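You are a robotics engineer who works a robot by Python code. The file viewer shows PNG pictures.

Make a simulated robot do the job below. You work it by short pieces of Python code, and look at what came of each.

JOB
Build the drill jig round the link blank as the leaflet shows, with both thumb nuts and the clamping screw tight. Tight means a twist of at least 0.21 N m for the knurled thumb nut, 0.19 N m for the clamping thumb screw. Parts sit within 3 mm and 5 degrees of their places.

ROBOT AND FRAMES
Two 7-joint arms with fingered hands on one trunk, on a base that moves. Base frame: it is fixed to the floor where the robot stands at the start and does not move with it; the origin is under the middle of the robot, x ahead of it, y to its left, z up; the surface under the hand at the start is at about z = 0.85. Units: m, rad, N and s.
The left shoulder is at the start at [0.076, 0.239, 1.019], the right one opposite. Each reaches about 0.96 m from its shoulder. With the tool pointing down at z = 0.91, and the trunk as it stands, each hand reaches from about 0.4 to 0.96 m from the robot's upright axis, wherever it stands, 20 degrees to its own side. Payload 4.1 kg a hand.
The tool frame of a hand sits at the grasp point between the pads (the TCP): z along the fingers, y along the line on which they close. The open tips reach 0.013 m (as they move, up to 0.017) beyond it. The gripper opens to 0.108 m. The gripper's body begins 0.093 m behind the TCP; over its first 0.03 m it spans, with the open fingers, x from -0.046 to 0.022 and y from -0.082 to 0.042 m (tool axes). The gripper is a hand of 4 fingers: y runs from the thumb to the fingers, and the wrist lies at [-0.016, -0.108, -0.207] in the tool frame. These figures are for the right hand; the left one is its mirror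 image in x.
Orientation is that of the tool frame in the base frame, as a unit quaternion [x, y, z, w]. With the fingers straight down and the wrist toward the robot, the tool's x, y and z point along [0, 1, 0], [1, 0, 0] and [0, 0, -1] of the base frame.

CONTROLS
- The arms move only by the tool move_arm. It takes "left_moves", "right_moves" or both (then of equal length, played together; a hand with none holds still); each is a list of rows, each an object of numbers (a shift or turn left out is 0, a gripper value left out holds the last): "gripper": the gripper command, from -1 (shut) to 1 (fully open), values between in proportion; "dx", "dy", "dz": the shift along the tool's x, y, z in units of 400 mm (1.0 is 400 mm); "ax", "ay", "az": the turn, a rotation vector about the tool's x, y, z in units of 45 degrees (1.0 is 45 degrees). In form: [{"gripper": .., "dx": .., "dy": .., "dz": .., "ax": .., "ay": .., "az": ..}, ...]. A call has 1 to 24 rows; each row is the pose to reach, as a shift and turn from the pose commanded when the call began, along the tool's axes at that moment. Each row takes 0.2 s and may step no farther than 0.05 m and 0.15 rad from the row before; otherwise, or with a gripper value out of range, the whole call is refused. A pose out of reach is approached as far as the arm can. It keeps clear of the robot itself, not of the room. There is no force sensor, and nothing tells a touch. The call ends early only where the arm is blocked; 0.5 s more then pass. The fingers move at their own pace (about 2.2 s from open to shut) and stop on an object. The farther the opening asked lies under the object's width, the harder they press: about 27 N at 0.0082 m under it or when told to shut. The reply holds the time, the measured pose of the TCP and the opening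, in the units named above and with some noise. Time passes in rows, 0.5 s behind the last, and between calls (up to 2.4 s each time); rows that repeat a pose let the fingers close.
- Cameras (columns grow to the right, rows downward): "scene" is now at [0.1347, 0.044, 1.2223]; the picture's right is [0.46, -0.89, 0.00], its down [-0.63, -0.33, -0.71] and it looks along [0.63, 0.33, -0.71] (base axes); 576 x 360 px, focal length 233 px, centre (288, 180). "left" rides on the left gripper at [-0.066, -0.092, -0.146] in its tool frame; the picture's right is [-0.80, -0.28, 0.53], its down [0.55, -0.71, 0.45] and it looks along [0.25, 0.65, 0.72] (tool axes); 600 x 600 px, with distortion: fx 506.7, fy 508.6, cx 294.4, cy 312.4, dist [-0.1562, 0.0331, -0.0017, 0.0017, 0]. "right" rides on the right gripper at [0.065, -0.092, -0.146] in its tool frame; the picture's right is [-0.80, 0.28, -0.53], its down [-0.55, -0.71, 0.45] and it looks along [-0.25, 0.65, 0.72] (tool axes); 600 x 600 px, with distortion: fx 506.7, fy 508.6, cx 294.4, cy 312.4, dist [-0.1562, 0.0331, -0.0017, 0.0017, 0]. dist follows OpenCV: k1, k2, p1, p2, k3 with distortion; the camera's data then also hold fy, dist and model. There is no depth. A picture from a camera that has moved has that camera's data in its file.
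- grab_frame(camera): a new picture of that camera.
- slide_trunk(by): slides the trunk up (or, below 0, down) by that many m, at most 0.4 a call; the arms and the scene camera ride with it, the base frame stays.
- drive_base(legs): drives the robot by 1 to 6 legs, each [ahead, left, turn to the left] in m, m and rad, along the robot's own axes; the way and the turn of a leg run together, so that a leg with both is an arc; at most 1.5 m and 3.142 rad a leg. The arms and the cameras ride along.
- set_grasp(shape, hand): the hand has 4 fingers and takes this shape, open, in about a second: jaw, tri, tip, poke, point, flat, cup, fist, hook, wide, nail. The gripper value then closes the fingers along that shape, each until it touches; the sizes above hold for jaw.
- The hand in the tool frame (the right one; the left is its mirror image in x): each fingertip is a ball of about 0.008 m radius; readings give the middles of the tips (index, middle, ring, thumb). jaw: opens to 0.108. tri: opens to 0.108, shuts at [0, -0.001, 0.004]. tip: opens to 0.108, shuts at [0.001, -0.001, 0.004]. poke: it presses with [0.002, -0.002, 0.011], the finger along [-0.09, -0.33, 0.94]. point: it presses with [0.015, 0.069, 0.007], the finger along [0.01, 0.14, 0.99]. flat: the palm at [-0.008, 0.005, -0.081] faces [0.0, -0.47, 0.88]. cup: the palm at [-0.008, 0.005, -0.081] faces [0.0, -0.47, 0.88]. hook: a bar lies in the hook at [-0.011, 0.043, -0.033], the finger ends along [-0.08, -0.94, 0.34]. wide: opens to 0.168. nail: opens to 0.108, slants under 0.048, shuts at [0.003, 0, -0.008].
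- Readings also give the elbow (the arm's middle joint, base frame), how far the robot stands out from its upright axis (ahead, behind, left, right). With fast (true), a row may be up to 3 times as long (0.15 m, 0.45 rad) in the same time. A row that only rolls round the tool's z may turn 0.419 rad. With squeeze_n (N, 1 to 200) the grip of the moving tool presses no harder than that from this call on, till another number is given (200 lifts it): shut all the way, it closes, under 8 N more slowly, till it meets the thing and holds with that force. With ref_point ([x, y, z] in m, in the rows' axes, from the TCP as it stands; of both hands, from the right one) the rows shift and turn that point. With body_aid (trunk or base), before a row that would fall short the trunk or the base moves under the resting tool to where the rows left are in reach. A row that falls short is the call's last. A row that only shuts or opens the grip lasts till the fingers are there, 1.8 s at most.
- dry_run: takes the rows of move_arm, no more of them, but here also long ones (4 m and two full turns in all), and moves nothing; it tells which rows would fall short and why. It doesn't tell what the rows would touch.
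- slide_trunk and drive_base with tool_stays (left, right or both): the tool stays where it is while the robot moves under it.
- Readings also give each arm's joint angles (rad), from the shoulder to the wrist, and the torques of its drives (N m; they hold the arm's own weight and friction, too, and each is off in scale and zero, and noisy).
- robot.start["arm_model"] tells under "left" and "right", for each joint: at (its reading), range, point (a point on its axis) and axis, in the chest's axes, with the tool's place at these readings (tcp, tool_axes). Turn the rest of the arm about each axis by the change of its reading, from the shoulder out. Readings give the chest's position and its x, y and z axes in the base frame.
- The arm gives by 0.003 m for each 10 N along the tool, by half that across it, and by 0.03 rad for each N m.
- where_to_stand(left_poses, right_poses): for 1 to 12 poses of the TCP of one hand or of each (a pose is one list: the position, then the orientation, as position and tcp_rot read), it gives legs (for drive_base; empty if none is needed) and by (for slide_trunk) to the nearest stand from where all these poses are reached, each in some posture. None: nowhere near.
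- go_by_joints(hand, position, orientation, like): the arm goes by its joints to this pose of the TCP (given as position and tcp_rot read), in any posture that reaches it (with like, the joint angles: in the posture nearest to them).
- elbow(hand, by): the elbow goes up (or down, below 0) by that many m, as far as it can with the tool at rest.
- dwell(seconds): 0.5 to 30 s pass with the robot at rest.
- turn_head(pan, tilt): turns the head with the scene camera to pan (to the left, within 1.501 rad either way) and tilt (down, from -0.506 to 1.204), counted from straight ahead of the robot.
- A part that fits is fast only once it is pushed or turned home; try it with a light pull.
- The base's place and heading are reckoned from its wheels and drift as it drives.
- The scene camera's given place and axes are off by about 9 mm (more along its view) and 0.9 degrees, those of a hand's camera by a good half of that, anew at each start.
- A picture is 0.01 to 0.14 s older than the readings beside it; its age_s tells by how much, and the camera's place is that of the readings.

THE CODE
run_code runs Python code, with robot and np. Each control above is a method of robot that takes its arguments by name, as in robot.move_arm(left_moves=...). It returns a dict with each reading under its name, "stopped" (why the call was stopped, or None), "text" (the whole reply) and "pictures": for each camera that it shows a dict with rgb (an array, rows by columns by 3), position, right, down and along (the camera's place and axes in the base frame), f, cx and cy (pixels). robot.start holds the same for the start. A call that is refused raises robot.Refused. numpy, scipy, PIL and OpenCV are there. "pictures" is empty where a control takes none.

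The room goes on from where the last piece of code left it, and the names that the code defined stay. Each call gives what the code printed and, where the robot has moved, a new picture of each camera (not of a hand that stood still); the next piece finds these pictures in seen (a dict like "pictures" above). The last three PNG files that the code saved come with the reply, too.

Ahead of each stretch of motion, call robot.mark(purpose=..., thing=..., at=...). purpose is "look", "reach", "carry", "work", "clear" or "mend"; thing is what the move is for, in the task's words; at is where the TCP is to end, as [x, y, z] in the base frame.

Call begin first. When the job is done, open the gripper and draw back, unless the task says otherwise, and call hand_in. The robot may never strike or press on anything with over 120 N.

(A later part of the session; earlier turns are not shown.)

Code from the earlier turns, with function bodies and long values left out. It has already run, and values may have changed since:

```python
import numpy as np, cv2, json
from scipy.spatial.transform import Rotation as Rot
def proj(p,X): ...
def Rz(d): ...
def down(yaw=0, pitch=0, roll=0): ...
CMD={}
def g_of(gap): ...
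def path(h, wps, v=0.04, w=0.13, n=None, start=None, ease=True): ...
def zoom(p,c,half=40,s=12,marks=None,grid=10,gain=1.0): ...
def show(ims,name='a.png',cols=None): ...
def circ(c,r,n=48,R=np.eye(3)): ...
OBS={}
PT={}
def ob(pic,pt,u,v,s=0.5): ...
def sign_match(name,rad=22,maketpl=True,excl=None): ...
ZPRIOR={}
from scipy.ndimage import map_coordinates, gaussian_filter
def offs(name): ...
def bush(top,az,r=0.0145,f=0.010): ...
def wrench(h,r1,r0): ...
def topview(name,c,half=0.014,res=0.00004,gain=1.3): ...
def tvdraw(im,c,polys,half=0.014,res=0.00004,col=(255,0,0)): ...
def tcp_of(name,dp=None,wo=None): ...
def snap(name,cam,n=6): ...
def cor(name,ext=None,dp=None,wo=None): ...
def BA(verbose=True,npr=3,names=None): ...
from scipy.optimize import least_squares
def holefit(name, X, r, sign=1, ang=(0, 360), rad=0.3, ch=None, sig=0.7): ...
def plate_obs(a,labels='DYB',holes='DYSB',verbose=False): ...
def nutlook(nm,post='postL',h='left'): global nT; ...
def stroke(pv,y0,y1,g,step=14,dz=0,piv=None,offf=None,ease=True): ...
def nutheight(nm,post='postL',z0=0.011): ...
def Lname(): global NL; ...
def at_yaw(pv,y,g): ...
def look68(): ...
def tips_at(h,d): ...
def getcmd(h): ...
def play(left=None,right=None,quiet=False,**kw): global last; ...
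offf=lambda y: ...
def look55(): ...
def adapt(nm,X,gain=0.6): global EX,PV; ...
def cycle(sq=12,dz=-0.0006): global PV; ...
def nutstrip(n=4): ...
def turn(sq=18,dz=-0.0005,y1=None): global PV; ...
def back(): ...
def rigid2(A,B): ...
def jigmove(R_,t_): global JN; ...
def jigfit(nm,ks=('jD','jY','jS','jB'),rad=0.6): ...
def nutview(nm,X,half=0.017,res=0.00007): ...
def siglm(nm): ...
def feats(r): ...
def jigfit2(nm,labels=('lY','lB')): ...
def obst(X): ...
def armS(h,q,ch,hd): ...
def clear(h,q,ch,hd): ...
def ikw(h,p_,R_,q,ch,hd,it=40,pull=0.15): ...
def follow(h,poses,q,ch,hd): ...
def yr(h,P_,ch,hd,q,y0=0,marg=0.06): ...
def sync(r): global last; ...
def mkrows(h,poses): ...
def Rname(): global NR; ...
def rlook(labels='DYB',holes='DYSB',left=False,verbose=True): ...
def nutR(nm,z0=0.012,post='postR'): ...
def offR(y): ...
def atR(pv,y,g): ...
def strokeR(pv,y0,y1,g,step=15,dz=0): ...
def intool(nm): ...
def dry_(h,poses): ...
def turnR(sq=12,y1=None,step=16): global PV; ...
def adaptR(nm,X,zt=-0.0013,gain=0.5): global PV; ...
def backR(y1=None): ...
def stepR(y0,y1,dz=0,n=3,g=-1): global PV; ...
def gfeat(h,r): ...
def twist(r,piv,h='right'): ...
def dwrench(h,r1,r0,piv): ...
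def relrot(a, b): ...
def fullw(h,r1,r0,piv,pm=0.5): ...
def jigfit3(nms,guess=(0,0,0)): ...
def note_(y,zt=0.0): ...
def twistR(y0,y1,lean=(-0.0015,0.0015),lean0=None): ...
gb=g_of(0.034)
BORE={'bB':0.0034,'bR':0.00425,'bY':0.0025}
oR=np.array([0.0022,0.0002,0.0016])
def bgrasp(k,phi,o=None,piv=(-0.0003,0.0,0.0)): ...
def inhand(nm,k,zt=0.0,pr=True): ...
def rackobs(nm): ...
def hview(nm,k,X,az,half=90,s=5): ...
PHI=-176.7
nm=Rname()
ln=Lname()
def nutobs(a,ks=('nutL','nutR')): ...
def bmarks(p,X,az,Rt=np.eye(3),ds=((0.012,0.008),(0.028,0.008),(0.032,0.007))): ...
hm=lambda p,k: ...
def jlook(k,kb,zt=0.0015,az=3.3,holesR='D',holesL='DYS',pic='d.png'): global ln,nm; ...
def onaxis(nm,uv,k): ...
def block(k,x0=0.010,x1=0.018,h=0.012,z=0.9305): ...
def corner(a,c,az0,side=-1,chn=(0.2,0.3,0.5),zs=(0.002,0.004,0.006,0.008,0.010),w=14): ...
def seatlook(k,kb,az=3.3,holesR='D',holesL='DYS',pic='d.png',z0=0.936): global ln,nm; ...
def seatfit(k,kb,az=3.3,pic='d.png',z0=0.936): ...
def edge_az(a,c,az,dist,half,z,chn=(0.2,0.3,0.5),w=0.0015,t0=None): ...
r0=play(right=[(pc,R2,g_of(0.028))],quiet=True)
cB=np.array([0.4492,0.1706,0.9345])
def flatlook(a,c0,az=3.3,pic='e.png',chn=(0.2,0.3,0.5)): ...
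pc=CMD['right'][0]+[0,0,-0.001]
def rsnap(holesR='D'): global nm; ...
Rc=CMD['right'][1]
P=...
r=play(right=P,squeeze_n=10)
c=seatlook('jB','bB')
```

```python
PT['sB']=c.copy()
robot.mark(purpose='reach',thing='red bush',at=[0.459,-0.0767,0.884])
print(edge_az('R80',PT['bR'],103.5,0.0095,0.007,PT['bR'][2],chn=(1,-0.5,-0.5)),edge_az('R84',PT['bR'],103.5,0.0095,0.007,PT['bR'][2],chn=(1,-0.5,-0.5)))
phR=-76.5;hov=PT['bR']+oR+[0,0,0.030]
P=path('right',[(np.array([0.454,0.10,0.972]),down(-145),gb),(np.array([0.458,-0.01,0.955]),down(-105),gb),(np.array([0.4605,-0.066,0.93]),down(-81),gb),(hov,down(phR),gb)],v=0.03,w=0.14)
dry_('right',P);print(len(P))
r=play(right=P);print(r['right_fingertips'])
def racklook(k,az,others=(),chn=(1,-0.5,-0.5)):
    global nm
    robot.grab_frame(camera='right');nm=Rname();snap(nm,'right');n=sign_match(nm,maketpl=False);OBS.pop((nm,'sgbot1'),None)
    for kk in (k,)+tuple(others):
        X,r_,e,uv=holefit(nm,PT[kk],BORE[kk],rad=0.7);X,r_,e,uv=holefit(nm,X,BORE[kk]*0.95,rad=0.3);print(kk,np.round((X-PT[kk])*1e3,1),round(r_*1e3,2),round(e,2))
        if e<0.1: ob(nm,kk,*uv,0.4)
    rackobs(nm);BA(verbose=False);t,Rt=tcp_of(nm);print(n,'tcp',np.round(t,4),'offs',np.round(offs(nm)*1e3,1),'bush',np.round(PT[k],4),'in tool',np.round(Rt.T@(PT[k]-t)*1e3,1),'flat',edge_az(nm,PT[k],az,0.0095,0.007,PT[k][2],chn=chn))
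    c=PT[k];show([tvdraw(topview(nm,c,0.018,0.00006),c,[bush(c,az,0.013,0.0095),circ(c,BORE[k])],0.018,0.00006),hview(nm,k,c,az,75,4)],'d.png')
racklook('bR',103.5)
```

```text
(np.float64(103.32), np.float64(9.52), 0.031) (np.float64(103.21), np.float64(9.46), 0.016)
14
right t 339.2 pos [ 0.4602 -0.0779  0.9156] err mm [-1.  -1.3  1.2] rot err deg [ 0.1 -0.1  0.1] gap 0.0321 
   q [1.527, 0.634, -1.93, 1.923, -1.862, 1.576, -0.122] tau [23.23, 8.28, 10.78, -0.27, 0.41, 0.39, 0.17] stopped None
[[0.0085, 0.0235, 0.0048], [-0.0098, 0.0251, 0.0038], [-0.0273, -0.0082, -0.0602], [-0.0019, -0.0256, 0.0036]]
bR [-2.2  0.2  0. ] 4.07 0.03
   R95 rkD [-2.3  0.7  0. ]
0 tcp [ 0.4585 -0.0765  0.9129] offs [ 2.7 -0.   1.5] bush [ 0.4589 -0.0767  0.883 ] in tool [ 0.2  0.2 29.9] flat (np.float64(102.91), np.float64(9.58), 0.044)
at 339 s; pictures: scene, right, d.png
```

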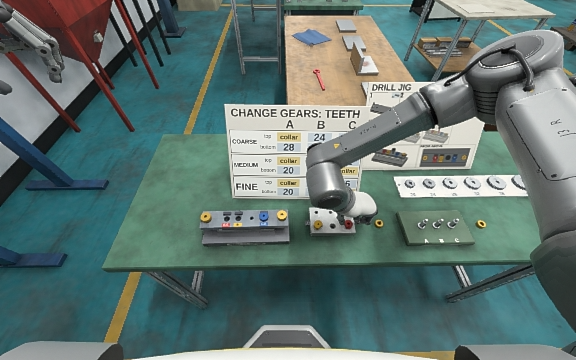

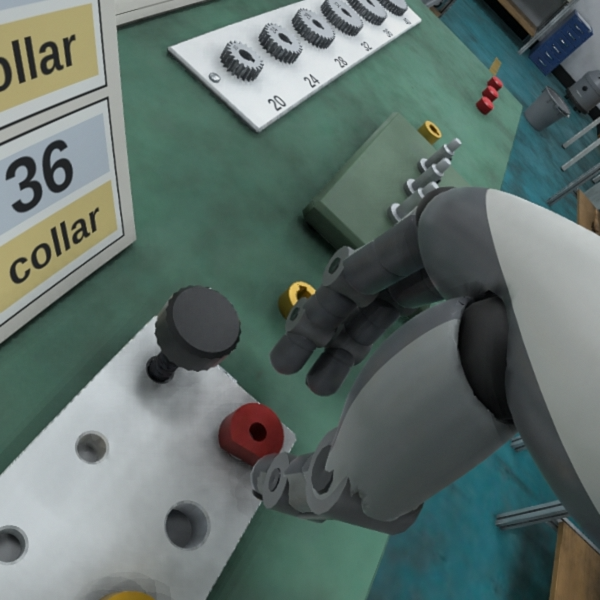

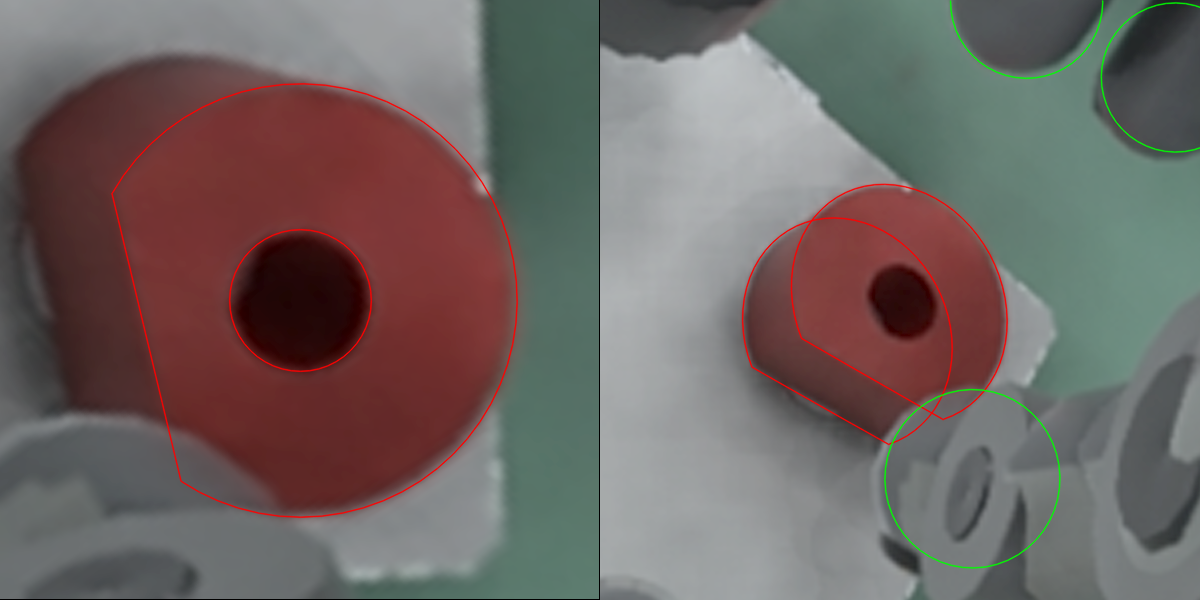

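```python
Rg=down(-77);pg=CMD['right'][0]+[0.0003,0,-0.029]
r0=play(right=path('right',[(pg,Rg,g_of(0.031))],v=0.011));print(r0['right_fingertips'])
racklook('bR',103.2)
```

```text
right t 340.4 pos [ 0.4618 -0.0781  0.8861] err mm [ 0.3 -1.5  0.7] rot err deg [ 0.  -0.1  0.1] gap 0.0312 
   q [1.489, 0.599, -1.958, 1.868, -1.887, 1.545, -0.115] tau [22.54, 7.38, 10.46, -0.06, 0.26, 0.24, 0.29] stopped None
[[0.0091, 0.0221, 0.0054], [-0.0098, 0.0244, 0.0036], [-0.0273, -0.0082, -0.0602], [-0.0025, -0.0239, 0.0031]]
bR [-0.4  0.3  0. ] 4.09 0.01
   R96 rkD [-0.6  0.1  0. ]
0 tcp [ 0.4601 -0.0772  0.8844] offs [1.4 0.6 1. ] bush [ 0.4589 -0.0766  0.883 ] in tool [-1.1 -0.8  1.4] flat (np.float64(102.9), np.float64(9.54), 0.026)
at 340 s; pictures: scene, right, d.png
```

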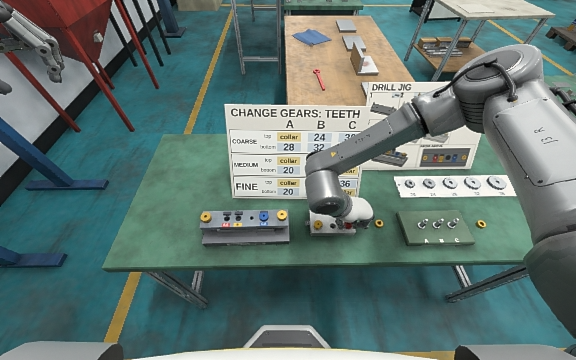

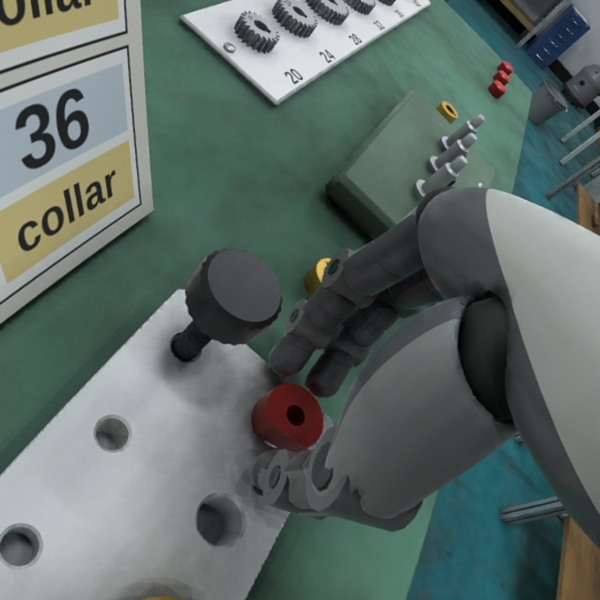

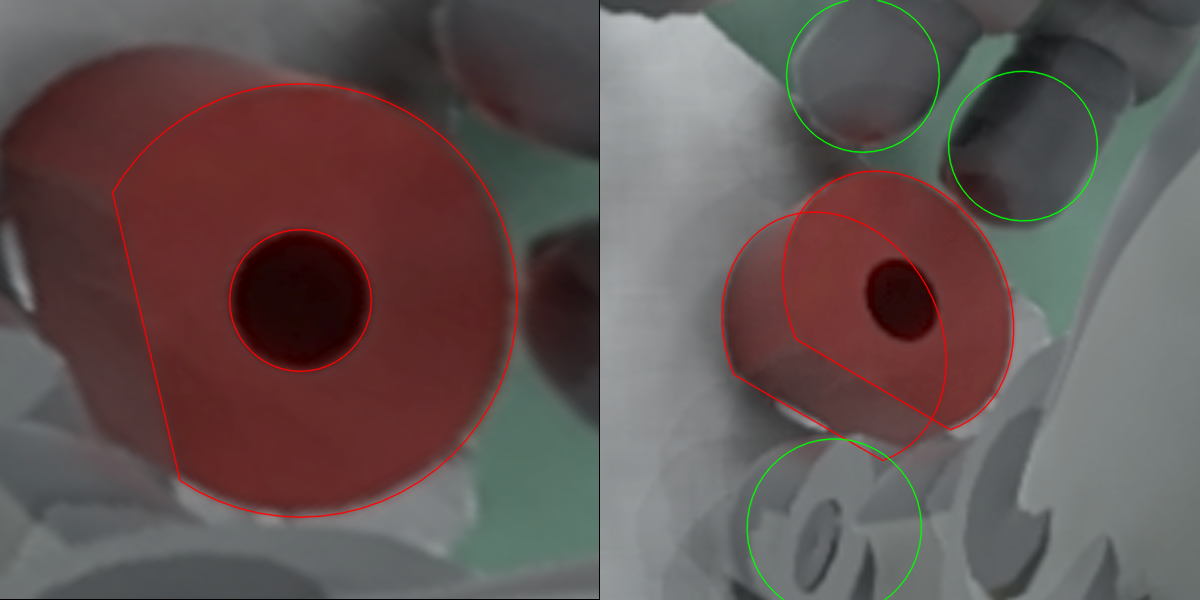

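```python
pg=CMD['right'][0]+[-0.001,0.0008,-0.0003]
r=play(right=[(pg,Rg,g_of(0.031)),(pg,Rg,-1),(pg,Rg,-1),(pg,Rg,-1)],squeeze_n=8);print(r['right_fingertips'],wrench('right',r,r0))
def griplook(k,az):
    global nm
    robot.grab_frame(camera='right');nm=Rname();snap(nm,'right');rackobs(nm);BA(verbose=False);t,Rt=tcp_of(nm);print('tcp',np.round(t,4))
    X,uv=inhand(nm,k,zt=t[2]-PT[k][2]);print('moved',np.round((X-PT[k])*1e3,1))
    c=X;show([tvdraw(topview(nm,c,0.018,0.00006,1.6),c,[bush(c,az,0.013,0.0095),circ(c,BORE[k])],0.018,0.00006),hview(nm,k,c,az,75,4)],'d.png');return X,t[2]-PT[k][2]
X,zt=griplook('bR',103);print(corner(nm,X,103,chn=(1,0,0),w=8))
```

```text
right t 342.4 pos [ 0.4596 -0.0764  0.8859] err mm [-0.9 -0.6  0.8] rot err deg [-0.1 -0.1  0.1] gap 0.0147 
   q [1.487, 0.593, -1.958, 1.868, -1.888, 1.548, -0.108] tau [22.81, 7.18, 11.25, 0.55, 0.43, -0.21, 0.18] stopped None
[[0.0106, 0.0149, 0.0051], [-0.0084, 0.0158, 0.0039], [-0.0268, -0.0067, -0.0693], [-0.0003, -0.0165, 0.0035]] (array([ 0.6634, -0.527 , -1.4343]), array([-0.4566, -0.1086, -0.1181]))
   R97 rkD [-0.2  0.3  0. ]
tcp [ 0.4587 -0.076   0.8834]
R97 bore px [294.2 412.5] in tool [ 0.19 -0.83  0.38] r 4.14 0.03 world [ 0.4587 -0.0751  0.883 ]
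moved [-0.2  1.5  0. ]
[104.5 104.1 104.3 105.2 103.7]
at 342 s; pictures: scene, right, d.png
```

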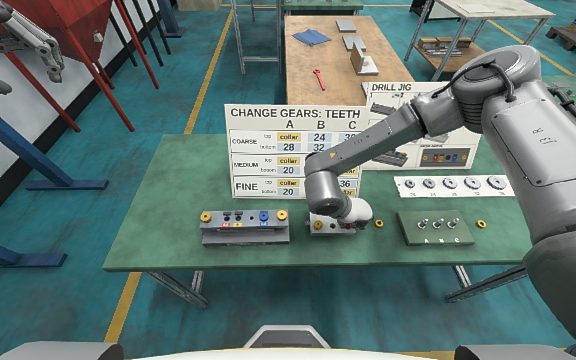

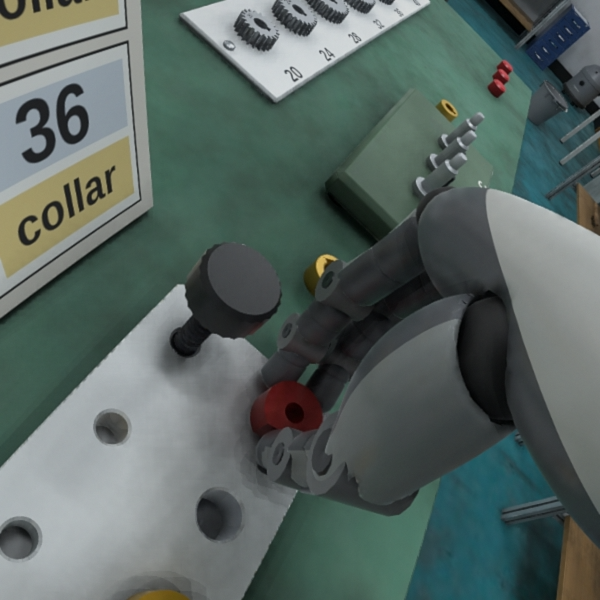

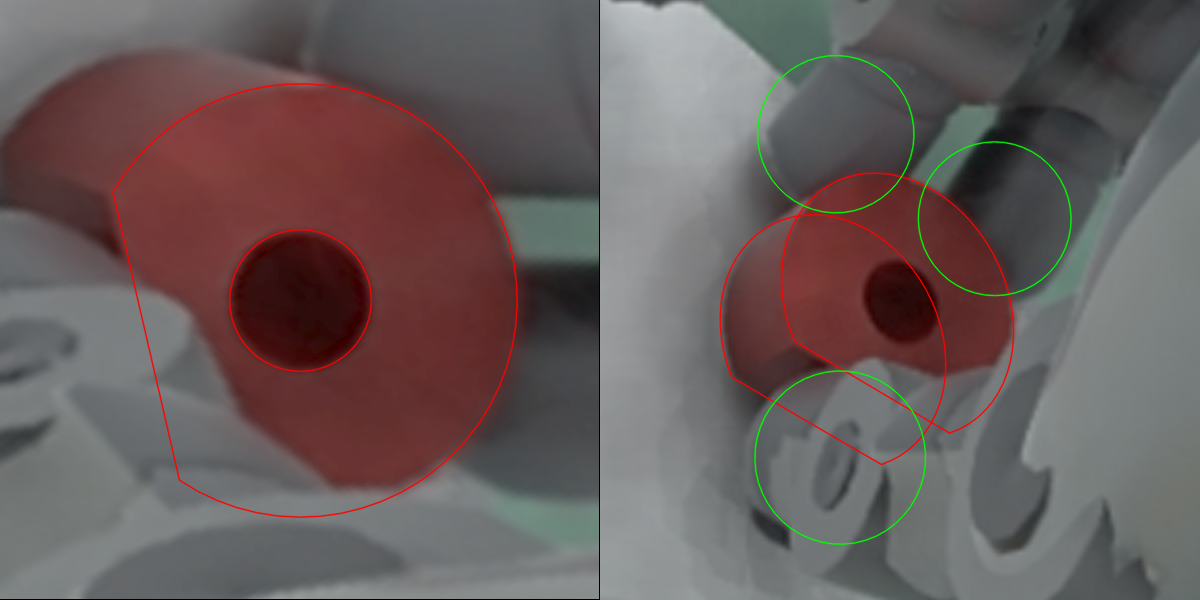

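```python
robot.mark(purpose='carry',thing='red bush',at=[0.4433,0.274,0.947])
PH=-177.9;Rj=down(PH);bT=np.array([0.0002,-0.0005,0.0008]);oJ=np.array([0.0026,0.0010,0.0022])
hv=np.r_[PT['jD'][:2],0.9228+0.005+0.032]+oJ-Rj@bT
P=path('right',[(pg+[0,0,0.028],Rg,-1)],v=0.008)
P+=path('right',[(pg+[0,0.018,0.07],down(-88),-1),(np.array([0.456,0.07,0.993]),down(-128),-1),(np.array([0.449,0.21,0.995]),down(-167),-1),(hv+[0,-0.006,0.017],down(-177),-1),(hv,Rj,-1)],v=0.03,w=0.14,start=P[-1])
dry_('right',P);print(len(P),hv)
r0=play(right=P,squeeze_n=8);print(r0['right_fingertips'])
def seatobs(a,ks):
    got=[]
    for k in ks:
        kb={'sB':'bB','sR':'bR','sY':'bY'}[k];u=proj(cor(a),circ(PT[k],0.006,8))
        if u.min()<2 or u.max()>597: continue
        X,r_,e,uv=holefit(a,PT[k],BORE[kb],rad=0.7);X,r_,e,uv=holefit(a,X,BORE[kb]*0.95,rad=0.3);print('  ',a,k,np.round((X-PT[k])*1e3,1),round(r_*1e3,2),round(e,2))
        if e<0.1 and abs(r_/BORE[kb]-0.94)<0.1: ob(a,k,*uv,0.5);got.append(k)
    return got
seatobs('R94',['sB']);seatobs('L52',['sB']);ZPRIOR['sB']=(0.9346,0.0004)
def jlook(k,kb,zt=0.0015,az=3.3,holesR='',holesL='S',seats=('sB',),pic='d.png',chn=(1,0,0)):
    global nm,ln
    robot.grab_frame(camera='right');nm=Rname();snap(nm,'right');ln=Lname();snap(ln,'left')
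    sign_match(ln,maketpl=False)
    for kk in ['sgA0','sgB1','sgB2','sgB3','sgH1','sgbot1']: OBS.pop((ln,kk),None)
    g1=plate_obs(ln,'',holesL);g2=plate_obs(nm,'',holesR);g3=nutobs(nm)+seatobs(nm,seats);BA(verbose=False)
    X,uv=inhand(nm,kb,zt=zt);print(g1,g2,g3,'offs',np.round(offs(nm)*1e3,1),'bush-hole',np.round((X-PT[k])*1e3,1),'flat',corner(nm,X,az,chn=chn,w=8))
    p=cor(nm);L=cor(ln);ds=((0,0),(0.031,0.008),(0.032,0.007))
    show([zoom(p,proj(p,X-[0,0,0.02]),50,9,marks=bmarks(p,X,az,ds=ds)+hm(p,k),grid=0,gain=1.3),zoom(L,proj(L,X-[0,0,0.02]),30,15,marks=bmarks(L,X,az,ds=ds)+hm(L,k),grid=0,gain=1.3),zoom(p,proj(p,X-[0,0,0.02]),50,9,grid=0,gain=1.3),zoom(L,proj(L,X-[0,0,0.02]),30,15,grid=0,gain=1.3)],pic,cols=2)
    return X
X=jlook('jD','bR',zt=0.0008,holesR='S',holesL='')
```

```text
22 [0.4455 0.2754 0.9628]
right t 347.2 pos [0.4429 0.2755 0.9615] err mm [-2.6  0.1 -1.3] rot err deg [-0.4  0.1  0.1] gap 0.0147 
   q [1.473, 0.031, -1.623, 0.939, -0.934, 1.515, 1.044] tau [24.81, 7.33, 12.79, -0.94, 0.99, -0.02, 0.2] stopped None
[[0.0106, 0.0149, 0.0051], [-0.0095, 0.0148, 0.004], [-0.0264, -0.0041, -0.0716], [0.0006, -0.0178, 0.0031]]
   R94 sB [ 0.1 -0.   0. ] 3.23 0.02
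   L52 sB [0.  1.8 0. ] 2.28 0.01
   R98 nutL [-0.6  3.   0. ] 3.66 0.3
   R98 sB [ 0.4 -0.   0. ] 3.26 0.02
R98 bore px [293.5 414. ] in tool [ 0.09 -1.32  0.79] r 4.15 0.03 world [0.4435 0.2741 0.9602]
[] ['jS'] ['sB'] offs [3.3 1.3 1.8] bush-hole [ 0.1 -0.2 38.4] flat [3.9 4.  4.1 4.3 4.3]
at 347 s; pictures: scene, right, d.png
```

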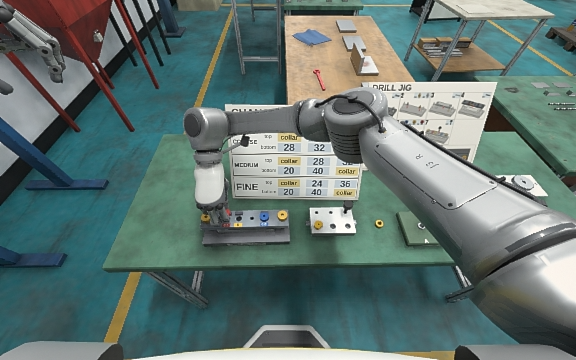

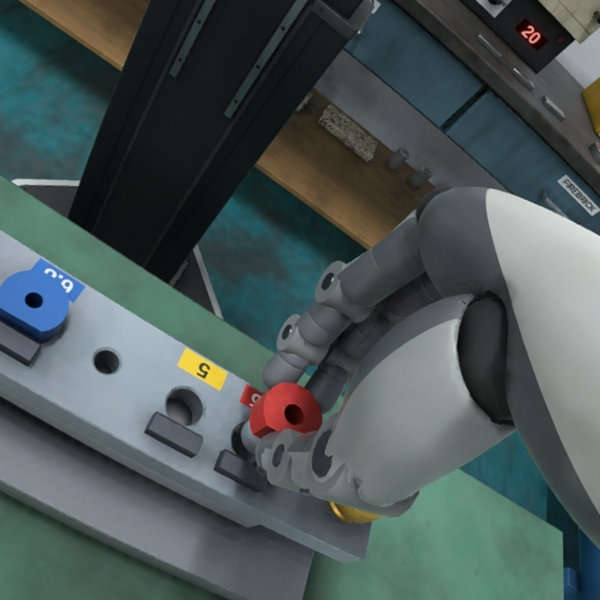

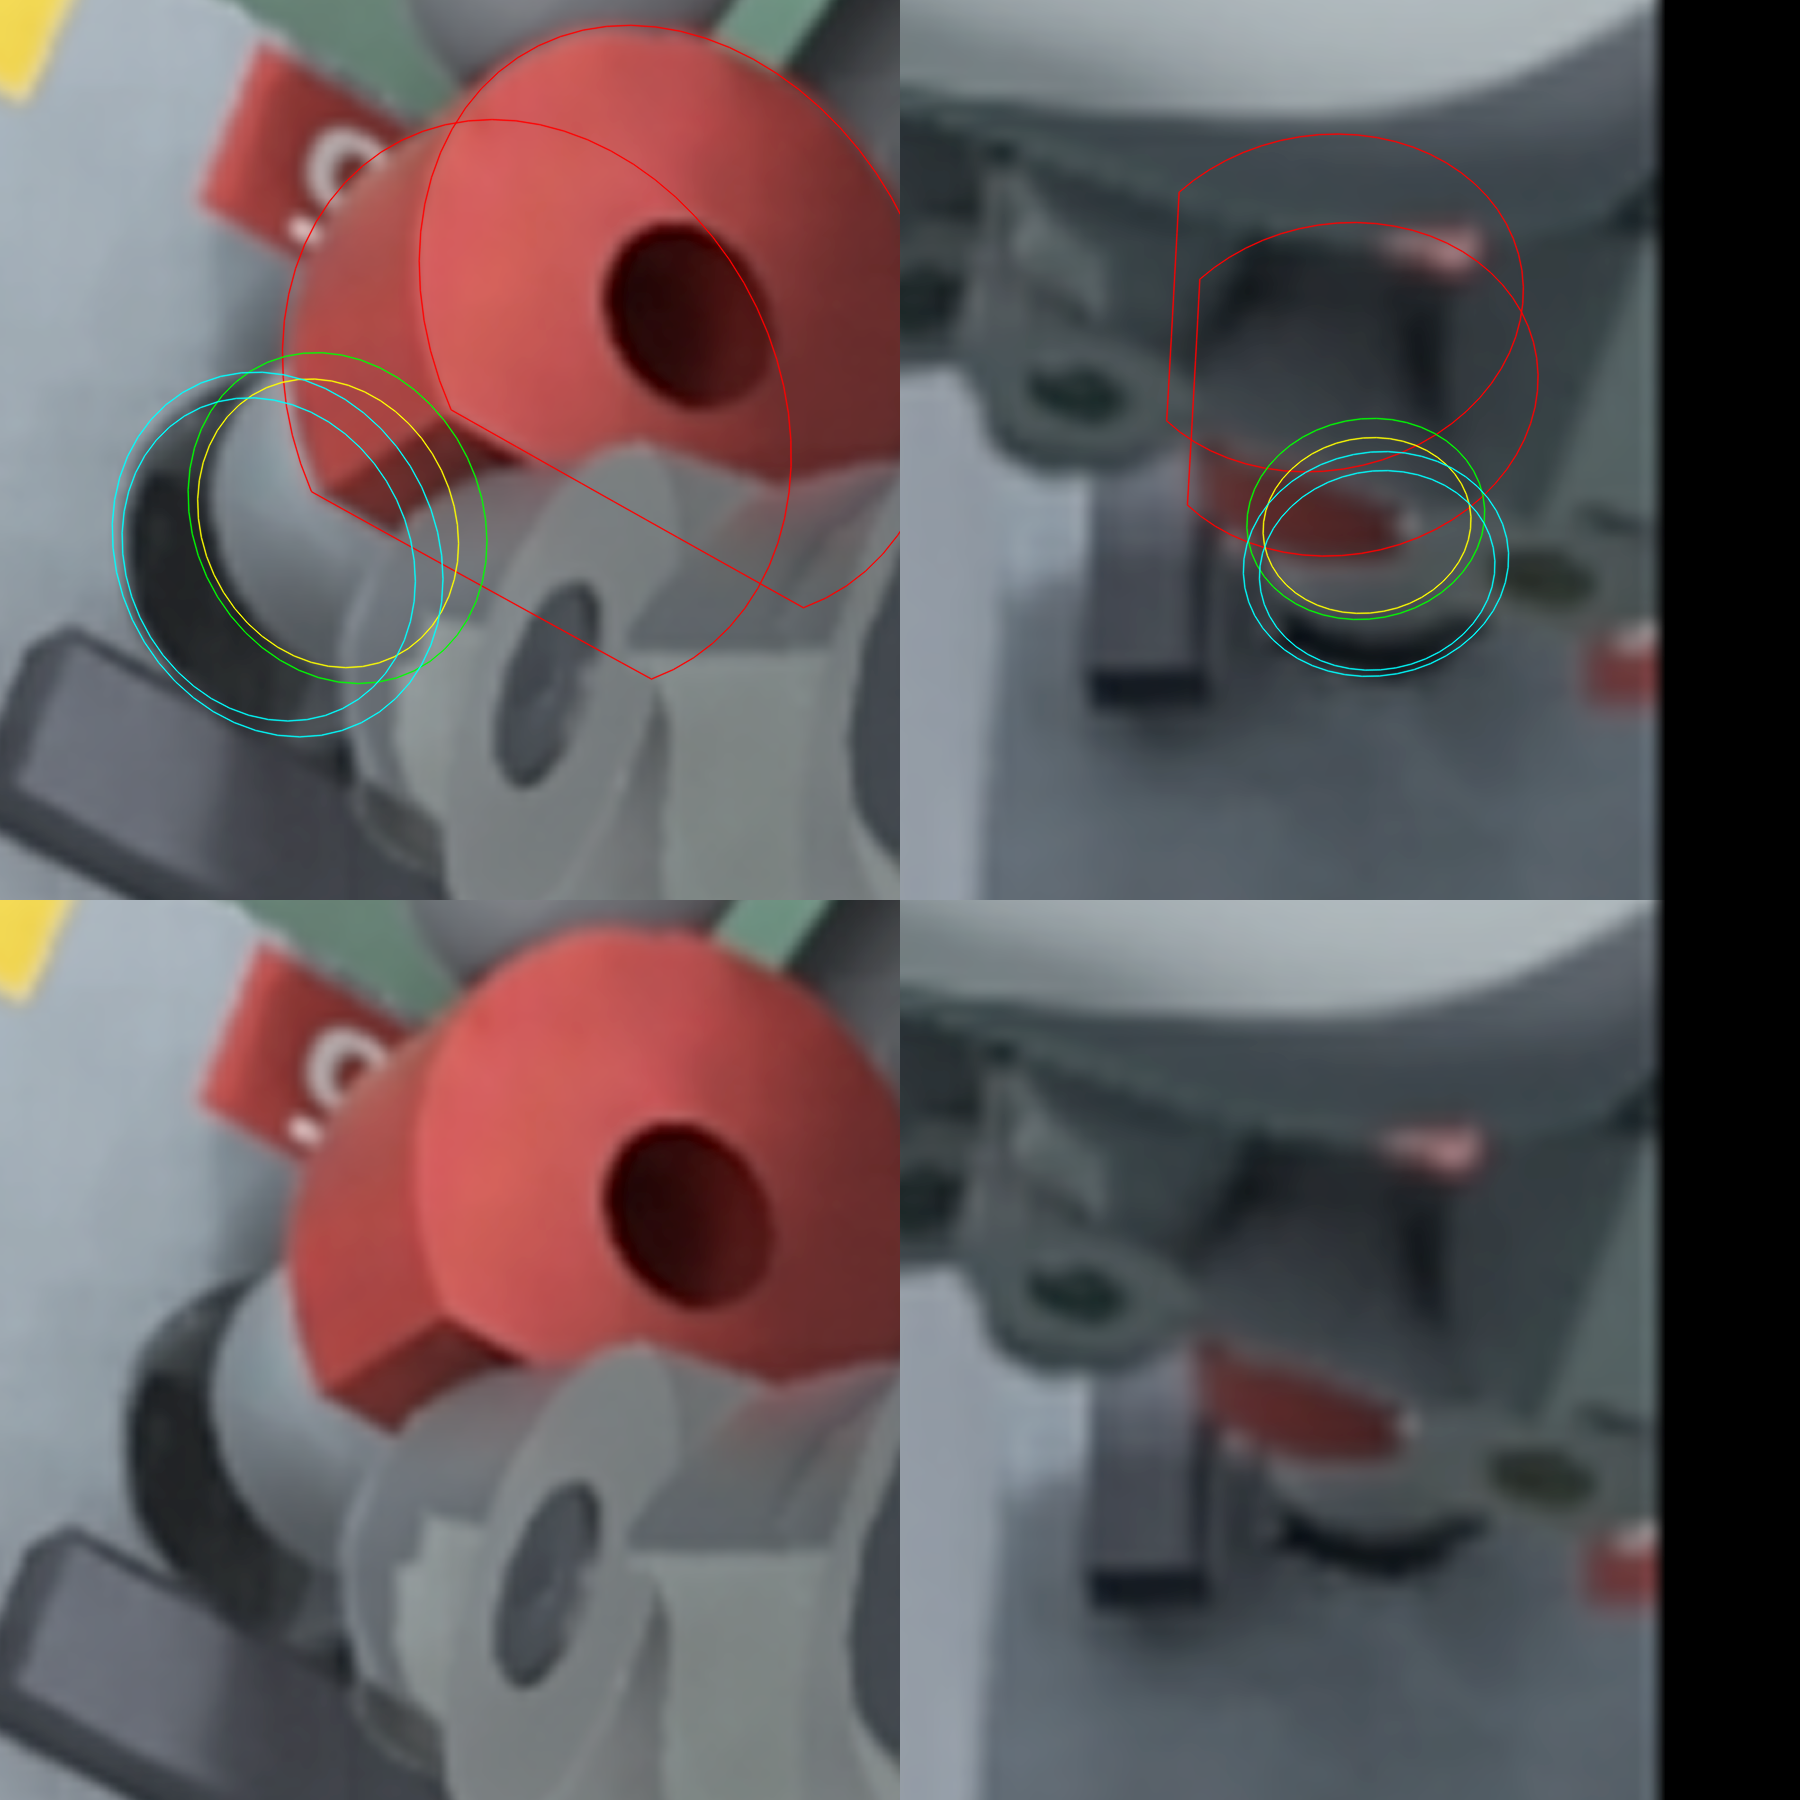

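```python
print(plate_obs(nm,'Y','Y',verbose=True));BA(verbose=False)
def arcfit(a,X,r,ang,sign,w=0.0016,chn=(1/3,1/3,1/3)):
    p=cor(a);g=gaussian_filter(p['rgb'].astype(float)@np.array(chn),0.6);X=np.array(X,float);X0=X.copy()
    for it in range(3):
        rr=np.linspace(r-w,r+w,65);P=[]
        for t in np.radians(np.linspace(*ang,25)):
            Q=X+rr[:,None]*[np.cos(t),np.sin(t),0];uv=proj(p,Q);pr=sign*np.gradient(map_coordinates(g,[uv[:,1],uv[:,0]],order=3,mode='nearest',prefilter=False));P.append(Q[pr.argmax()])
        P=np.array(P);s_=least_squares(lambda x:(np.hypot(P[:,0]-x[0],P[:,1]-x[1])-r)*1e3,X[:2],loss='cauchy',f_scale=0.1,x_scale=0.001);X[:2]=s_.x
    return X,round(float(np.median(np.abs(s_.fun))),2)
def tiphole(a,k,kb,zt):
    X,uv=inhand(a,kb,zt=zt,pr=False)
    T,e1=arcfit(a,X-[0,0,0.031],0.0078,(-125,-10),-1);H,e2=arcfit(a,np.r_[PT[k][:2],0.9228],0.009,(-125,-45),1)
    print(a,'top',np.round(X,4),'tip-top',np.round((T-X)*1e3,1),e1,'hole-PT',np.round((H-PT[k])*1e3,1),e2,'tip-hole',np.round((T-H)*1e3,1),'tip-PT',np.round((T-PT[k])*1e3,1))
for a in ('R86','R87'): tiphole(a,'jB','bB',0.0015)
for zt in (0.0008,0.0): tiphole(nm,'jD','bR',zt)
X,uv=inhand(nm,'bR',0.0008,False)
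for a,c_,az in (('R87',inhand('R87','bB',0.0015,False)[0],3.3),(nm,X,4)):
    Y,r_,e,uv=holefit(a,c_,0.013,sign=-1,ang=(az-125,az-50),rad=0.1,ch=[1,0,0] if a==nm else [0,0,1]);print(a,'top arc',np.round((Y-c_)*1e3,2),round(r_*1e3,2),round(e,2))
```

```text
R98 Y [0.3 0.2 0. ] 8.31 0.09
['lY', 'jY']
R86 top [0.4489 0.1702 0.969 ] tip-top [  0.    0.1 -31. ] 0.05 hole-PT [0.2 0.2 1.1] 0.06 tip-hole [-0.7 -0.7 15.2] tip-PT [-0.5 -0.5 16.3]
R87 top [0.4487 0.1696 0.9577] tip-top [ -0.1   0.1 -31. ] 0.05 hole-PT [-0.6 -0.2  1.1] 0.05 tip-hole [-0.2 -0.8  3.9] tip-PT [-0.8 -1.   5. ]
R98 top [0.4434 0.274  0.9602] tip-top [ -0.5   1.  -31. ] 0.04 hole-PT [-0.1  0.6  1. ] 0.06 tip-hole [-0.3  0.2  6.4] tip-PT [-0.5  0.7  7.4]
R98 top [0.4439 0.2737 0.961 ] tip-top [ -0.6   1.  -31. ] 0.04 hole-PT [-0.1  0.6  1. ] 0.06 tip-hole [ 0.1 -0.1  7.2] tip-PT [-0.1  0.5  8.2]
R87 top arc [ 0.03 -0.56  0.  ] 12.51 0.02
R98 top arc [ 0.22 -0.35  0.  ] 12.83 0.05
at 347 s; pictures: none, as the robot has not moved
```

```python
Rw=Rot.from_rotvec([-0.030,-0.016,0]).as_matrix()@Rz(-0.7)
p0,R0_,_=CMD['right'];tip=p0+np.array([0.0013,0.001,-0.032])
p1=tip+Rw@(p0-tip)+[0.0002,0,-0.0035];Rj=Rw@R0_
r0=play(right=path('right',[(p1,Rj,-1)],n=2),squeeze_n=8)
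X=jlook('jD','bR',zt=0.0004,holesR='SY',holesL='');tiphole(nm,'jD','bR',0.0004)
```

```text
right t 347.9 pos [0.4445 0.2774 0.9592] err mm [-0.6  1.  -0.1] rot err deg [-0.1  0.2  0.1] gap 0.0147 
   q [1.48, 0.016, -1.634, 0.922, -0.939, 1.513, 1.066] tau [25.44, 6.77, 12.6, -1.43, 1.06, 0.09, 0.2] stopped None
   R99 nutL [-0.5  2.6  0. ] 4.31 0.58
   R99 sB [0.6 1.  0. ] 3.23 0.02
R99 bore px [293.5 414. ] in tool [ 0.28 -1.53  0.42] r 4.1 0.03 world [0.4442 0.2758 0.9566]
[] ['jS'] ['sB'] offs [2.5 0.4 2.3] bush-hole [ 0.8  1.5 34.8] flat [3.1 3.1 3.1 3.1 3.1]
R99 top [0.4442 0.2758 0.9566] tip-top [ -0.1   0.3 -31. ] 0.04 hole-PT [-0.2  0.4  1. ] 0.08 tip-hole [0.9 1.3 2.8] tip-PT [0.7 1.7 3.8]
at 348 s; pictures: scene, right, d.png
```

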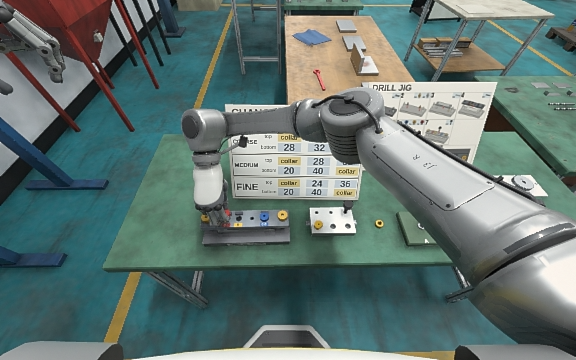

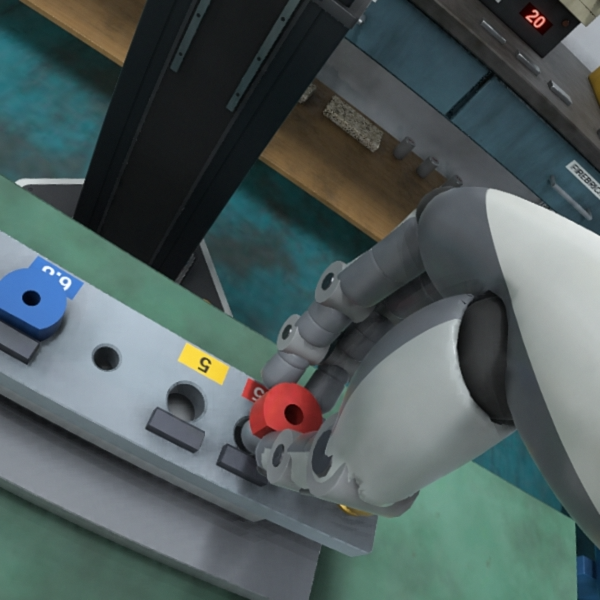

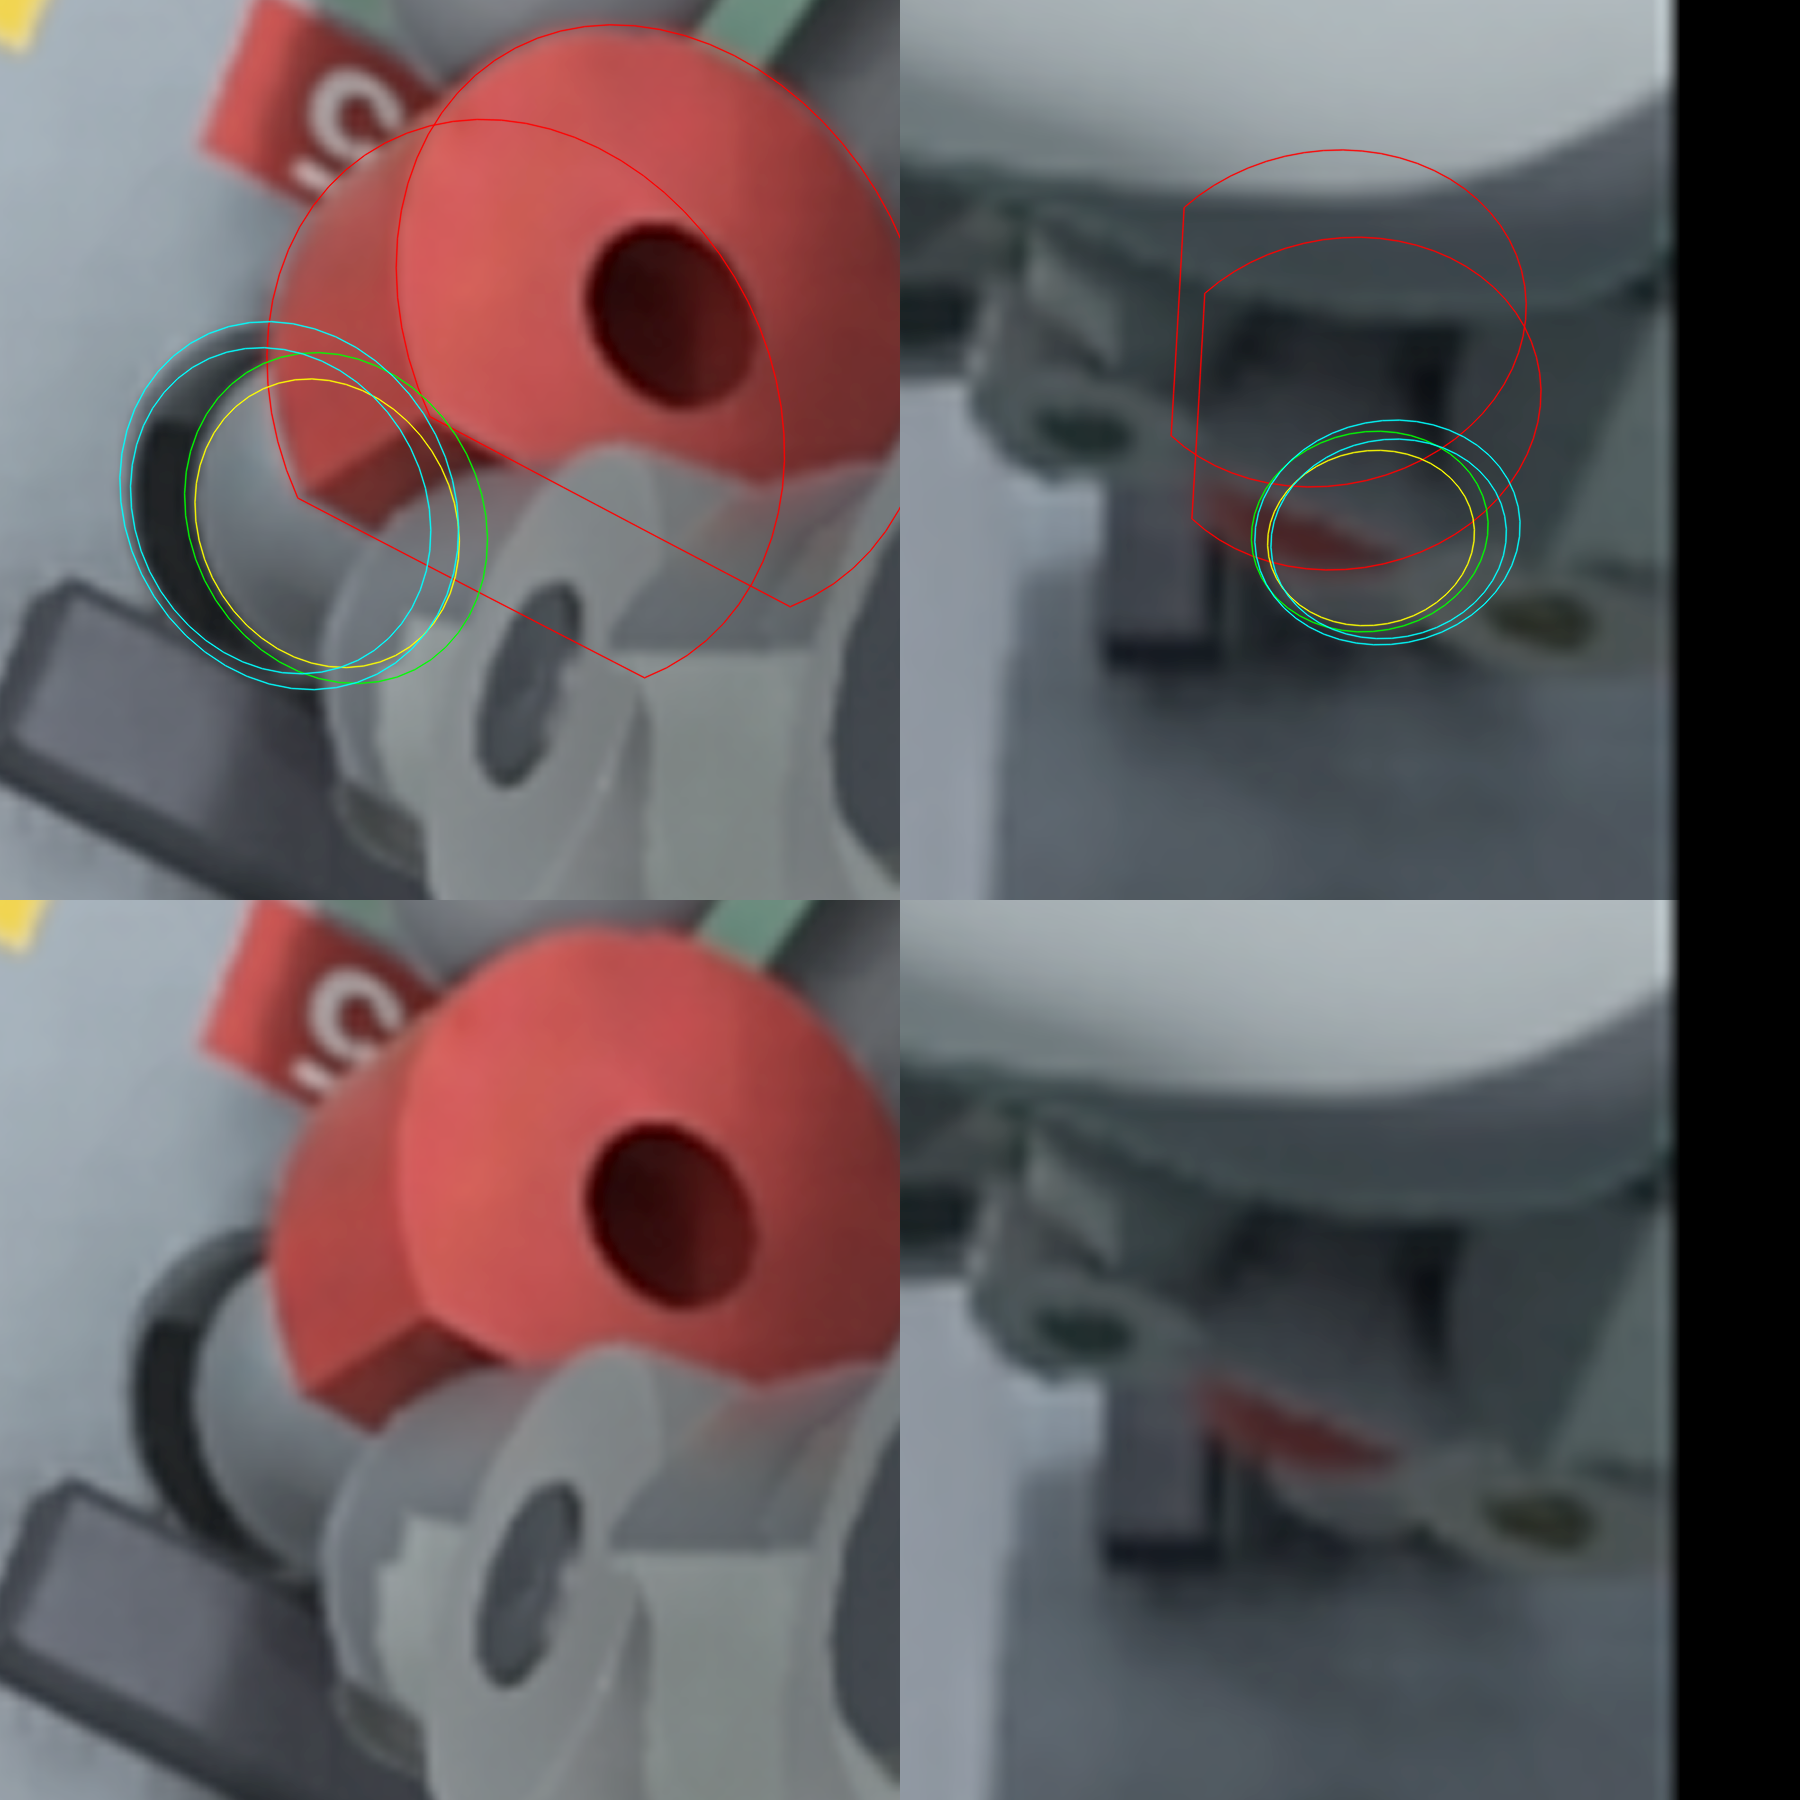

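```python
pc=CMD['right'][0]+[-0.0007,-0.0011,0]
P=[(pc+[0,0,-d],Rj,-1) for d in (0.0,0.001,0.003,0.005,0.007)]
r=play(right=P,squeeze_n=8);print(r['right_fingertips'],wrench('right',r,r0))
X=jlook('jD','bR',zt=0.0004,holesR='SY',holesL='')
```

```text
right t 349.1 pos [0.4449 0.2739 0.9526] err mm [ 0.5 -1.4  0.3] rot err deg [-0.1  0.2  0.1] gap 0.0147 
   q [1.47, 0.016, -1.641, 0.92, -0.944, 1.506, 1.061] tau [24.67, 6.21, 12.59, -1.16, 1.01, 0.09, 0.25] stopped None
[[0.0106, 0.0149, 0.0051], [-0.0095, 0.0148, 0.004], [-0.0264, -0.0041, -0.0716], [0.0006, -0.0178, 0.0031]] (array([ 0.9275, -0.1366,  1.0698]), array([0.0625, 0.0436, 0.0196]))
   R100 nutL [0.2 0.2 0. ] 4.45 0.62
   R100 sB [-0.6 -0.6  0. ] 3.24 0.0
R100 bore px [293.5 414.1] in tool [ 0.26 -1.56  0.43] r 4.1 0.04 world [0.4438 0.2736 0.9499]
[] ['jS'] ['sB'] offs [2.2 1.5 2. ] bush-hole [ 0.4 -0.7 28.1] flat [3.2 3.3 3.4 3.5 3.5]
at 349 s; pictures: scene, right, d.png
```

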